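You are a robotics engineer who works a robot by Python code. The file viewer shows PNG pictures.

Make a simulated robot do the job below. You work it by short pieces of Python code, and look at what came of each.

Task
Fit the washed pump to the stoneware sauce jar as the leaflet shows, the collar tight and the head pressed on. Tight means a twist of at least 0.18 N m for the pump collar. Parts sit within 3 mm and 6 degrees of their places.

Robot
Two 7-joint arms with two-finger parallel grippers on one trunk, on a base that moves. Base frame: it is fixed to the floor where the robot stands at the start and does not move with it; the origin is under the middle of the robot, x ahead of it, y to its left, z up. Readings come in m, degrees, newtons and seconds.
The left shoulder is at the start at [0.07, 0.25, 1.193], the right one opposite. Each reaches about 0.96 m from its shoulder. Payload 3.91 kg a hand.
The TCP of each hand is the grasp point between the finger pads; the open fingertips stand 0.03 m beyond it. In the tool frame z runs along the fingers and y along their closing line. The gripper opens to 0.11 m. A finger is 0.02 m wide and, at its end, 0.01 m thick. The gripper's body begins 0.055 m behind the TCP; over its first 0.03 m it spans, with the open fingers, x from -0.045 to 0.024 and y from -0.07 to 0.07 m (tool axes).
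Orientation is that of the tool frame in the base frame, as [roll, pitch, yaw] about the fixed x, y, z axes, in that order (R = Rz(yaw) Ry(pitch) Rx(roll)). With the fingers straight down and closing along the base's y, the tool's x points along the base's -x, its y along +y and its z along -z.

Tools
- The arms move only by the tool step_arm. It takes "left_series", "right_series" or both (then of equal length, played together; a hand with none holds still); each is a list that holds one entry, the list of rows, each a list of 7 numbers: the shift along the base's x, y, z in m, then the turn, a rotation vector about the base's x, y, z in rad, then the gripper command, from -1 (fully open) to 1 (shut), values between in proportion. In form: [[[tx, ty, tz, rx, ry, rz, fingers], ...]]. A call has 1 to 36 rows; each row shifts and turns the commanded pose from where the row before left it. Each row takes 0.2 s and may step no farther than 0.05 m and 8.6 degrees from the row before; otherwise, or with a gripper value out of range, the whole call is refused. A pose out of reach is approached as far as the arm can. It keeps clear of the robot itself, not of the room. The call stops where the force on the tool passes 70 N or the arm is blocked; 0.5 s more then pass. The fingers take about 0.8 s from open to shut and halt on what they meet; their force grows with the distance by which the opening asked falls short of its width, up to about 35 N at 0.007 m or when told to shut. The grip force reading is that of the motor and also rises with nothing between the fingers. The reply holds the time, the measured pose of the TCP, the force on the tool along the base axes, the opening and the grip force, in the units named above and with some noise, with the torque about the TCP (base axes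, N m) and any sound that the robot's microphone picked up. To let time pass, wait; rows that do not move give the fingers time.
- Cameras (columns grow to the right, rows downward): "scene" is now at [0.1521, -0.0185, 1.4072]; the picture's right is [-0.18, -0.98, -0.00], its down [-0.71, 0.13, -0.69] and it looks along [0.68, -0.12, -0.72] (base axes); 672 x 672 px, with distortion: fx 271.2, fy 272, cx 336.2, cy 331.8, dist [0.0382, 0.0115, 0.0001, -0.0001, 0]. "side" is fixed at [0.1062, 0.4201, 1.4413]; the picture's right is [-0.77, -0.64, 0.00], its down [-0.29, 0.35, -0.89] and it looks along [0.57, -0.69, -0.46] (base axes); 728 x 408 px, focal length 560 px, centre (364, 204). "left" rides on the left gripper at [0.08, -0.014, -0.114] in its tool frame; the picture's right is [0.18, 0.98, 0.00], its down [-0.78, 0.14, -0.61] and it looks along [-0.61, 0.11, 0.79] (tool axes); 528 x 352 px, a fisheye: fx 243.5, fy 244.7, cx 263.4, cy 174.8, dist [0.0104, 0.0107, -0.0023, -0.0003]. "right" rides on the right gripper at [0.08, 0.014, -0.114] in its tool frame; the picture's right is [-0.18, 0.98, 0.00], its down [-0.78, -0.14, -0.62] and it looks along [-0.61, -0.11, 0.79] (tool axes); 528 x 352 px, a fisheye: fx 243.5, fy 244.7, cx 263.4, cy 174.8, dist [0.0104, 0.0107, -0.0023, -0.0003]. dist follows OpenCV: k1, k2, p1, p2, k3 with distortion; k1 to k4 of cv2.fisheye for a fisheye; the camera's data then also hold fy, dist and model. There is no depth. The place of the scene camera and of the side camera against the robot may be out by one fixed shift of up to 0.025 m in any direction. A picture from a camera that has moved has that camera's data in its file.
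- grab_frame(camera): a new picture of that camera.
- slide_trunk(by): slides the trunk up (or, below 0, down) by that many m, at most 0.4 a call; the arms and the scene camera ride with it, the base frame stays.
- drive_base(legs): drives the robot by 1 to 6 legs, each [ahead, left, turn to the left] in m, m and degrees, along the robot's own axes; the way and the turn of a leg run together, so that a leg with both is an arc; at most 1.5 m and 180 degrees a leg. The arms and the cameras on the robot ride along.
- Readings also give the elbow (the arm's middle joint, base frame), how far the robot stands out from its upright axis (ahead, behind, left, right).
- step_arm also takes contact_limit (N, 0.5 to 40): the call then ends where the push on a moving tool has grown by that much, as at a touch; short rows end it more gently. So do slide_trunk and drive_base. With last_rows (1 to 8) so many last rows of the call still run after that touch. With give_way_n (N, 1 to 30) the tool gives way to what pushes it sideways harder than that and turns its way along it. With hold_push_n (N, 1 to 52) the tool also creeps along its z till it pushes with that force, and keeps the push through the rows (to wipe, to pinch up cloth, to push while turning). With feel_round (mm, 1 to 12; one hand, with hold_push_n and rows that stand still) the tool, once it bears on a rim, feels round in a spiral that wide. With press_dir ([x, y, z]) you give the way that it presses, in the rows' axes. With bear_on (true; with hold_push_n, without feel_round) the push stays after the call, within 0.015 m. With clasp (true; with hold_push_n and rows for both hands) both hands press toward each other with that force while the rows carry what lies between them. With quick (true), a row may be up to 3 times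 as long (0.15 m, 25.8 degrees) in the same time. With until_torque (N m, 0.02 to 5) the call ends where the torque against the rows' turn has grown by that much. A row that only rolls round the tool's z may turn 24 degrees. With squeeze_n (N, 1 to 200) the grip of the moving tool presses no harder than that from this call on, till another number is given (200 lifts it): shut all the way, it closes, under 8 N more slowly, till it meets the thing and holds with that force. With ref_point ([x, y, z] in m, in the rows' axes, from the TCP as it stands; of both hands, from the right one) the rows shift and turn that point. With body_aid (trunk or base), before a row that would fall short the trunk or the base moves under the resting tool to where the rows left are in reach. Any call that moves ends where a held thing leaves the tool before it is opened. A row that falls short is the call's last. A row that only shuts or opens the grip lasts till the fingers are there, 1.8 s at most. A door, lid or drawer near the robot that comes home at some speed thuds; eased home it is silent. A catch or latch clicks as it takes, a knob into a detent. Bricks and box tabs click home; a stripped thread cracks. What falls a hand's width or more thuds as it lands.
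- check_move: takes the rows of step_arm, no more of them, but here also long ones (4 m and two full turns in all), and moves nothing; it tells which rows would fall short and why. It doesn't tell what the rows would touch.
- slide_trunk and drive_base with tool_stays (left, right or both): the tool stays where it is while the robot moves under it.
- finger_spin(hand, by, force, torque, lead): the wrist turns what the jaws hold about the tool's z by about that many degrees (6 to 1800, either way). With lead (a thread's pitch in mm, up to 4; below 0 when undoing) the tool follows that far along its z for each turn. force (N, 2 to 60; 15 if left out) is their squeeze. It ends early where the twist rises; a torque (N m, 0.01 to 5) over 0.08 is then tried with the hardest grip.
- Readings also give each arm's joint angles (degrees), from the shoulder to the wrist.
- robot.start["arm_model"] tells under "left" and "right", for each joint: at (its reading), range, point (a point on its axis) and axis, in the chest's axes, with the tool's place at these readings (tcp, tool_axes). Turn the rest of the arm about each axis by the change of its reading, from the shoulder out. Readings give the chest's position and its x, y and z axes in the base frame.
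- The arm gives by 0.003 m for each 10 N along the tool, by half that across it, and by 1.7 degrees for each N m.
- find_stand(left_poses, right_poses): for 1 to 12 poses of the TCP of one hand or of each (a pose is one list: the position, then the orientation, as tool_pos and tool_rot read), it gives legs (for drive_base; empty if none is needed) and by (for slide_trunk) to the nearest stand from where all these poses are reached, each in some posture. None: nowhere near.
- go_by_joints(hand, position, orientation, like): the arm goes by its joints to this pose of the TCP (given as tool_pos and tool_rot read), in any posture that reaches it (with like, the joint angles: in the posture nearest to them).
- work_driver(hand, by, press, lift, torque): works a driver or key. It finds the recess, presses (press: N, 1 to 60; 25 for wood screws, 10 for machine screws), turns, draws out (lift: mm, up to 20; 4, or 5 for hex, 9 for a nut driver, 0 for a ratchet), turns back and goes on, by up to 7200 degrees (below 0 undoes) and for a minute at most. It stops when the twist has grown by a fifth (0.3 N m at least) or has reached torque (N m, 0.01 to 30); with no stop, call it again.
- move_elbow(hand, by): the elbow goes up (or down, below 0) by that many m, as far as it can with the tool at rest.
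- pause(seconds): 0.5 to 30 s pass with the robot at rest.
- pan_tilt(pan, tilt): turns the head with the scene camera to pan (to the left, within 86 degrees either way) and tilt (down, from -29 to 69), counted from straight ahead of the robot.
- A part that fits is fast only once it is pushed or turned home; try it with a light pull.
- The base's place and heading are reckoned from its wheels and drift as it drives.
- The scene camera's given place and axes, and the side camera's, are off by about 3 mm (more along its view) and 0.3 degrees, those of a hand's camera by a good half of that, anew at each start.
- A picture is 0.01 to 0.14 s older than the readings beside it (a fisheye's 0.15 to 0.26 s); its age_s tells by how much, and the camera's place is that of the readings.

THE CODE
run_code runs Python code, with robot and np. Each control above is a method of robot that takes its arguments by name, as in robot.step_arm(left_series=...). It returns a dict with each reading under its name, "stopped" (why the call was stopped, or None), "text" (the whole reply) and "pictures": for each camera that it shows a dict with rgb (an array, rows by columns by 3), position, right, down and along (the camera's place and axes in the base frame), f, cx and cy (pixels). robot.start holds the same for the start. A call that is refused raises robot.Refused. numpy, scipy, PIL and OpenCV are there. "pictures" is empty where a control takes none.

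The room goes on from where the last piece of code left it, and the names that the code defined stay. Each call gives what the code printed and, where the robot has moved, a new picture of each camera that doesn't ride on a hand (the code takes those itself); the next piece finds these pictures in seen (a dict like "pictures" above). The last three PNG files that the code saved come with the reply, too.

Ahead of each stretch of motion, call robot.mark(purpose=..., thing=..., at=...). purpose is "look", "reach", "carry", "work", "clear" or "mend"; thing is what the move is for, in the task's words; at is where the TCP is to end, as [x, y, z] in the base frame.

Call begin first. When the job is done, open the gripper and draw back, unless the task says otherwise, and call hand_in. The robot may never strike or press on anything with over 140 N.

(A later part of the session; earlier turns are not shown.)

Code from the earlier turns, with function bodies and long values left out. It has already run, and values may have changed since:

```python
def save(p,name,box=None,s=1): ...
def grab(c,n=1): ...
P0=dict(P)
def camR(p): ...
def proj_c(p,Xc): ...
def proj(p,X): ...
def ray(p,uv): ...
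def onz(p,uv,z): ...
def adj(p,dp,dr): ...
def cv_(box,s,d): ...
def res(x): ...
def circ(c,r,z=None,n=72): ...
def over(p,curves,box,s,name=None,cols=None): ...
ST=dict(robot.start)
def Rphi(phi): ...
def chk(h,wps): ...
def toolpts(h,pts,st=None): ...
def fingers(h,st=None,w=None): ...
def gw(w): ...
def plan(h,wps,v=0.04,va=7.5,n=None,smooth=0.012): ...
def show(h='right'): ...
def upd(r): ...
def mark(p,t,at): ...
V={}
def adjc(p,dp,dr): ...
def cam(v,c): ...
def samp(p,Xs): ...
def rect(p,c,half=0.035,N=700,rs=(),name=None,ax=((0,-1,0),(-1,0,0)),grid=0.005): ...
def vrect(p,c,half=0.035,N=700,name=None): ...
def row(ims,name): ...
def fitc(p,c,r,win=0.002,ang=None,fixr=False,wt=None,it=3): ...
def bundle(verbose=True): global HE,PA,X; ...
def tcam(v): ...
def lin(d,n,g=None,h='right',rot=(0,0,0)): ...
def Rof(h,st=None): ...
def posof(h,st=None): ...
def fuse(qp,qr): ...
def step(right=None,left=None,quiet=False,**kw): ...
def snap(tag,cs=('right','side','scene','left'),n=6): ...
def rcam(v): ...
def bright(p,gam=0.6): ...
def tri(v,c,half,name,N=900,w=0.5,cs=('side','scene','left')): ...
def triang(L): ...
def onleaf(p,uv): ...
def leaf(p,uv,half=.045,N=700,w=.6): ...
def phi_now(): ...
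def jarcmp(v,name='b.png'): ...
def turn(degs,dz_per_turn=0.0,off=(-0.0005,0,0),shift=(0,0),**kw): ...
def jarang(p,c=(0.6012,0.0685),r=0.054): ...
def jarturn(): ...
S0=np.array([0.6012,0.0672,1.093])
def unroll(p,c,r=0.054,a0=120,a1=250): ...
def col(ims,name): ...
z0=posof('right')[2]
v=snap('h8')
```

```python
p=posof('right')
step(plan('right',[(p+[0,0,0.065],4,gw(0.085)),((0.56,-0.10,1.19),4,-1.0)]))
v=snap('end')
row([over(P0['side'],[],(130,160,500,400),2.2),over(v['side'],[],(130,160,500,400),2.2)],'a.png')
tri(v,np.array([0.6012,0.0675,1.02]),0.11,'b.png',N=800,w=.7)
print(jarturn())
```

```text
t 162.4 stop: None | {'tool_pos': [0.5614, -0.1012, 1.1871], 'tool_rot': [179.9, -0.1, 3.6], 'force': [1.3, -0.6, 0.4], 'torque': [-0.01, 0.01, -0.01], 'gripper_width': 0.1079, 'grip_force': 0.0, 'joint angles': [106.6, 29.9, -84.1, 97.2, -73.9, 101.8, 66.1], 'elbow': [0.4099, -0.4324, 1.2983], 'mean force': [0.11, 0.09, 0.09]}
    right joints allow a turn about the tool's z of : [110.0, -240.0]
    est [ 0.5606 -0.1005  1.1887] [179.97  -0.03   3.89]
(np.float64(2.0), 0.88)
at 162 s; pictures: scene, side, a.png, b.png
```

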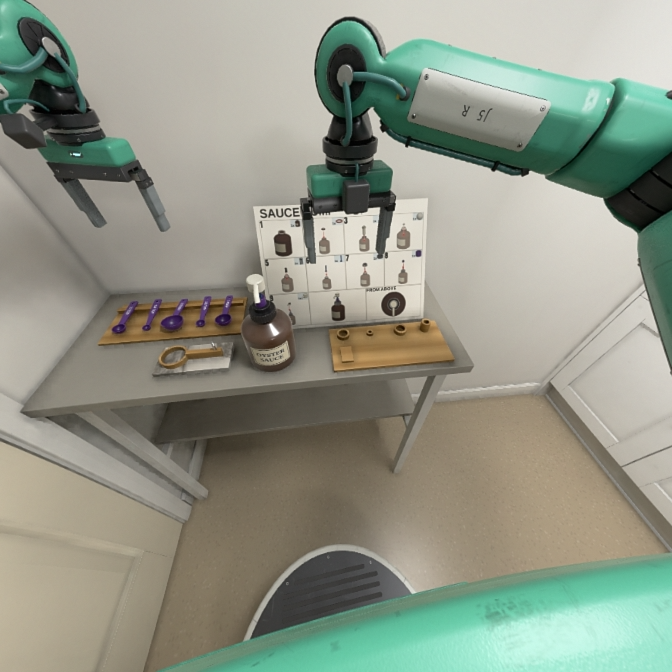

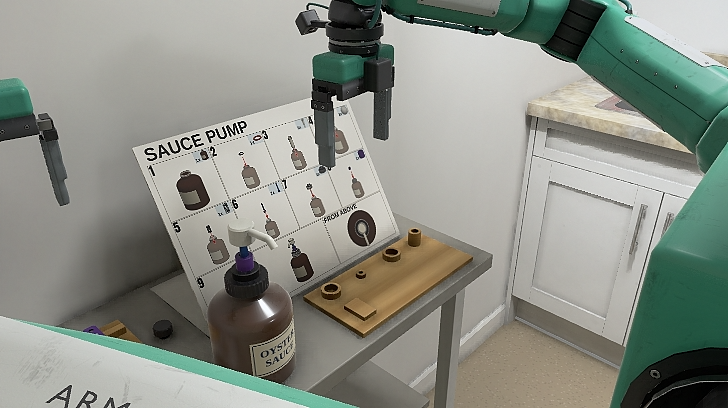

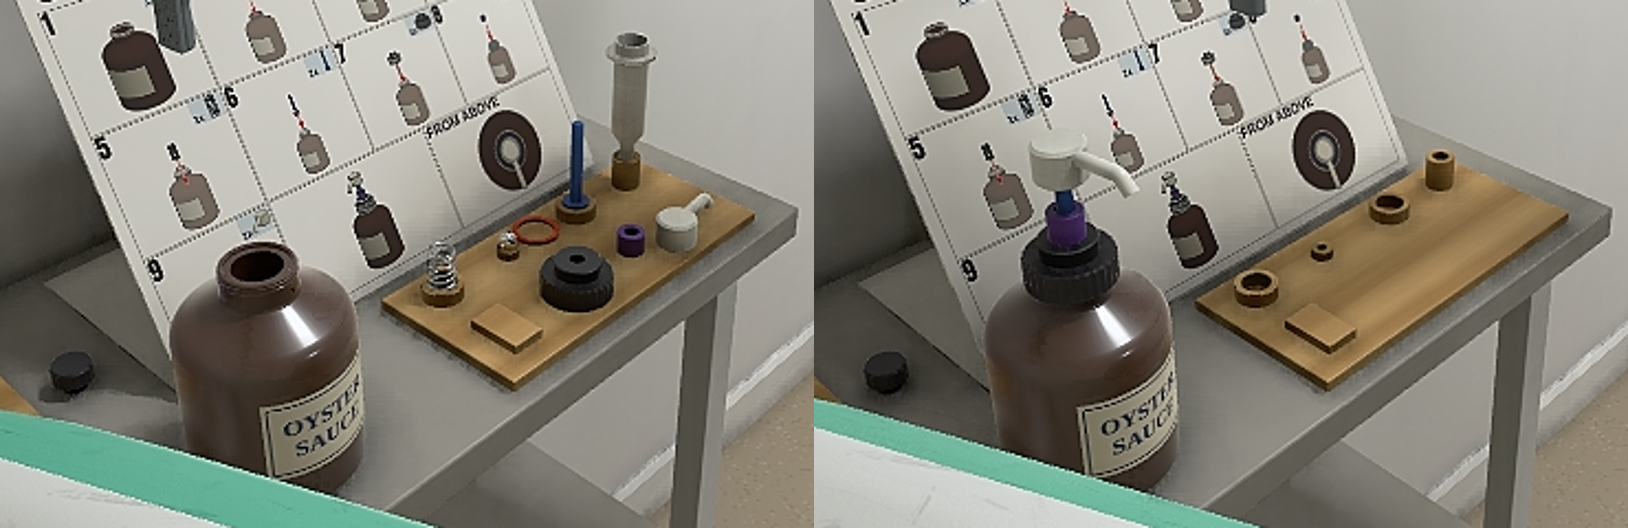

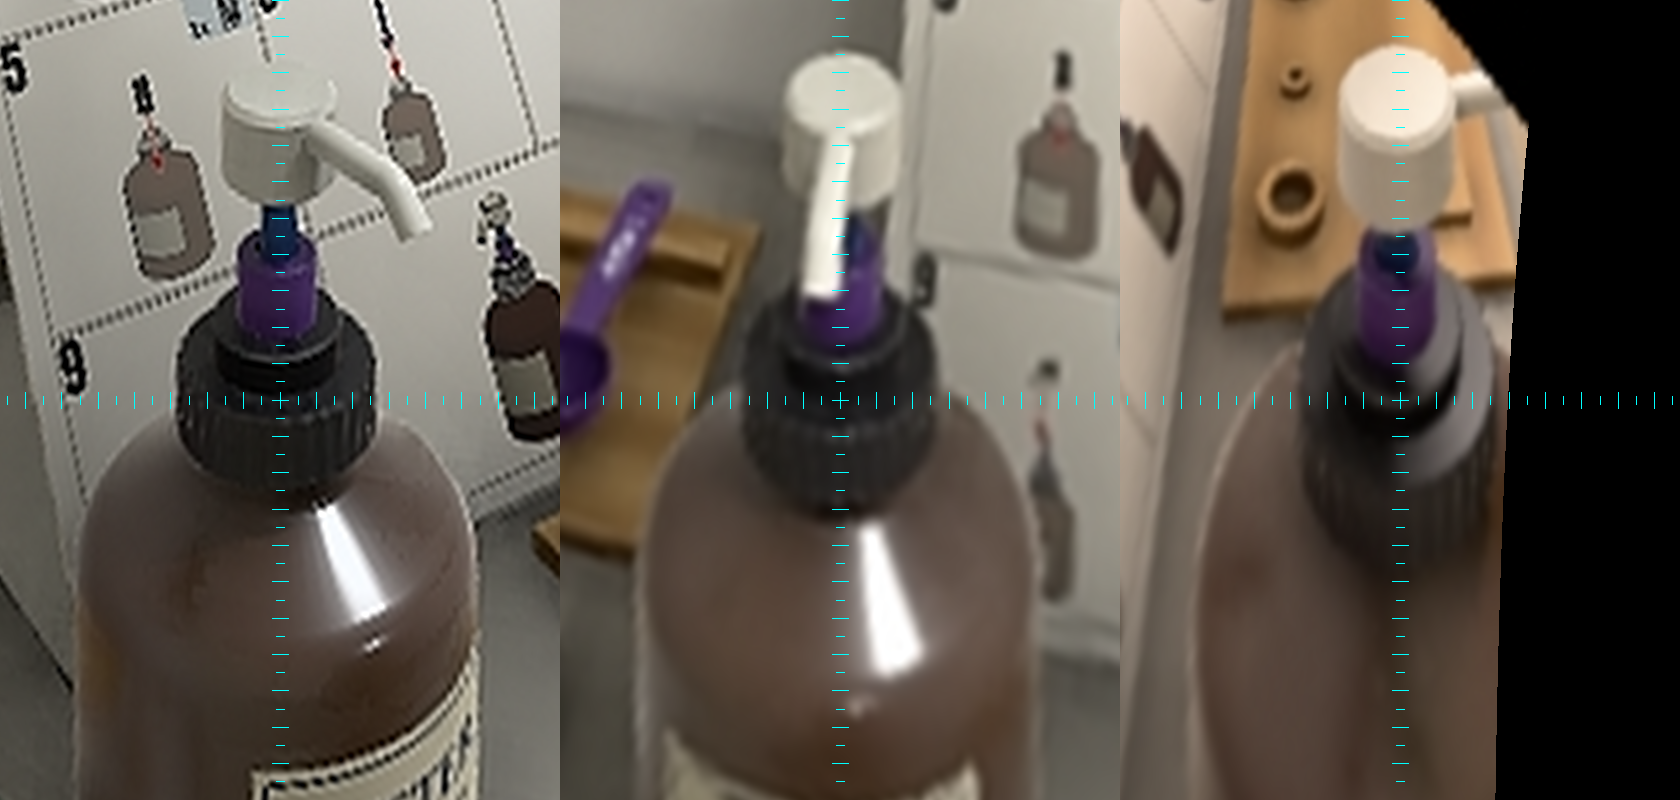

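Request:
hand_in()

```text
Handed in.
```

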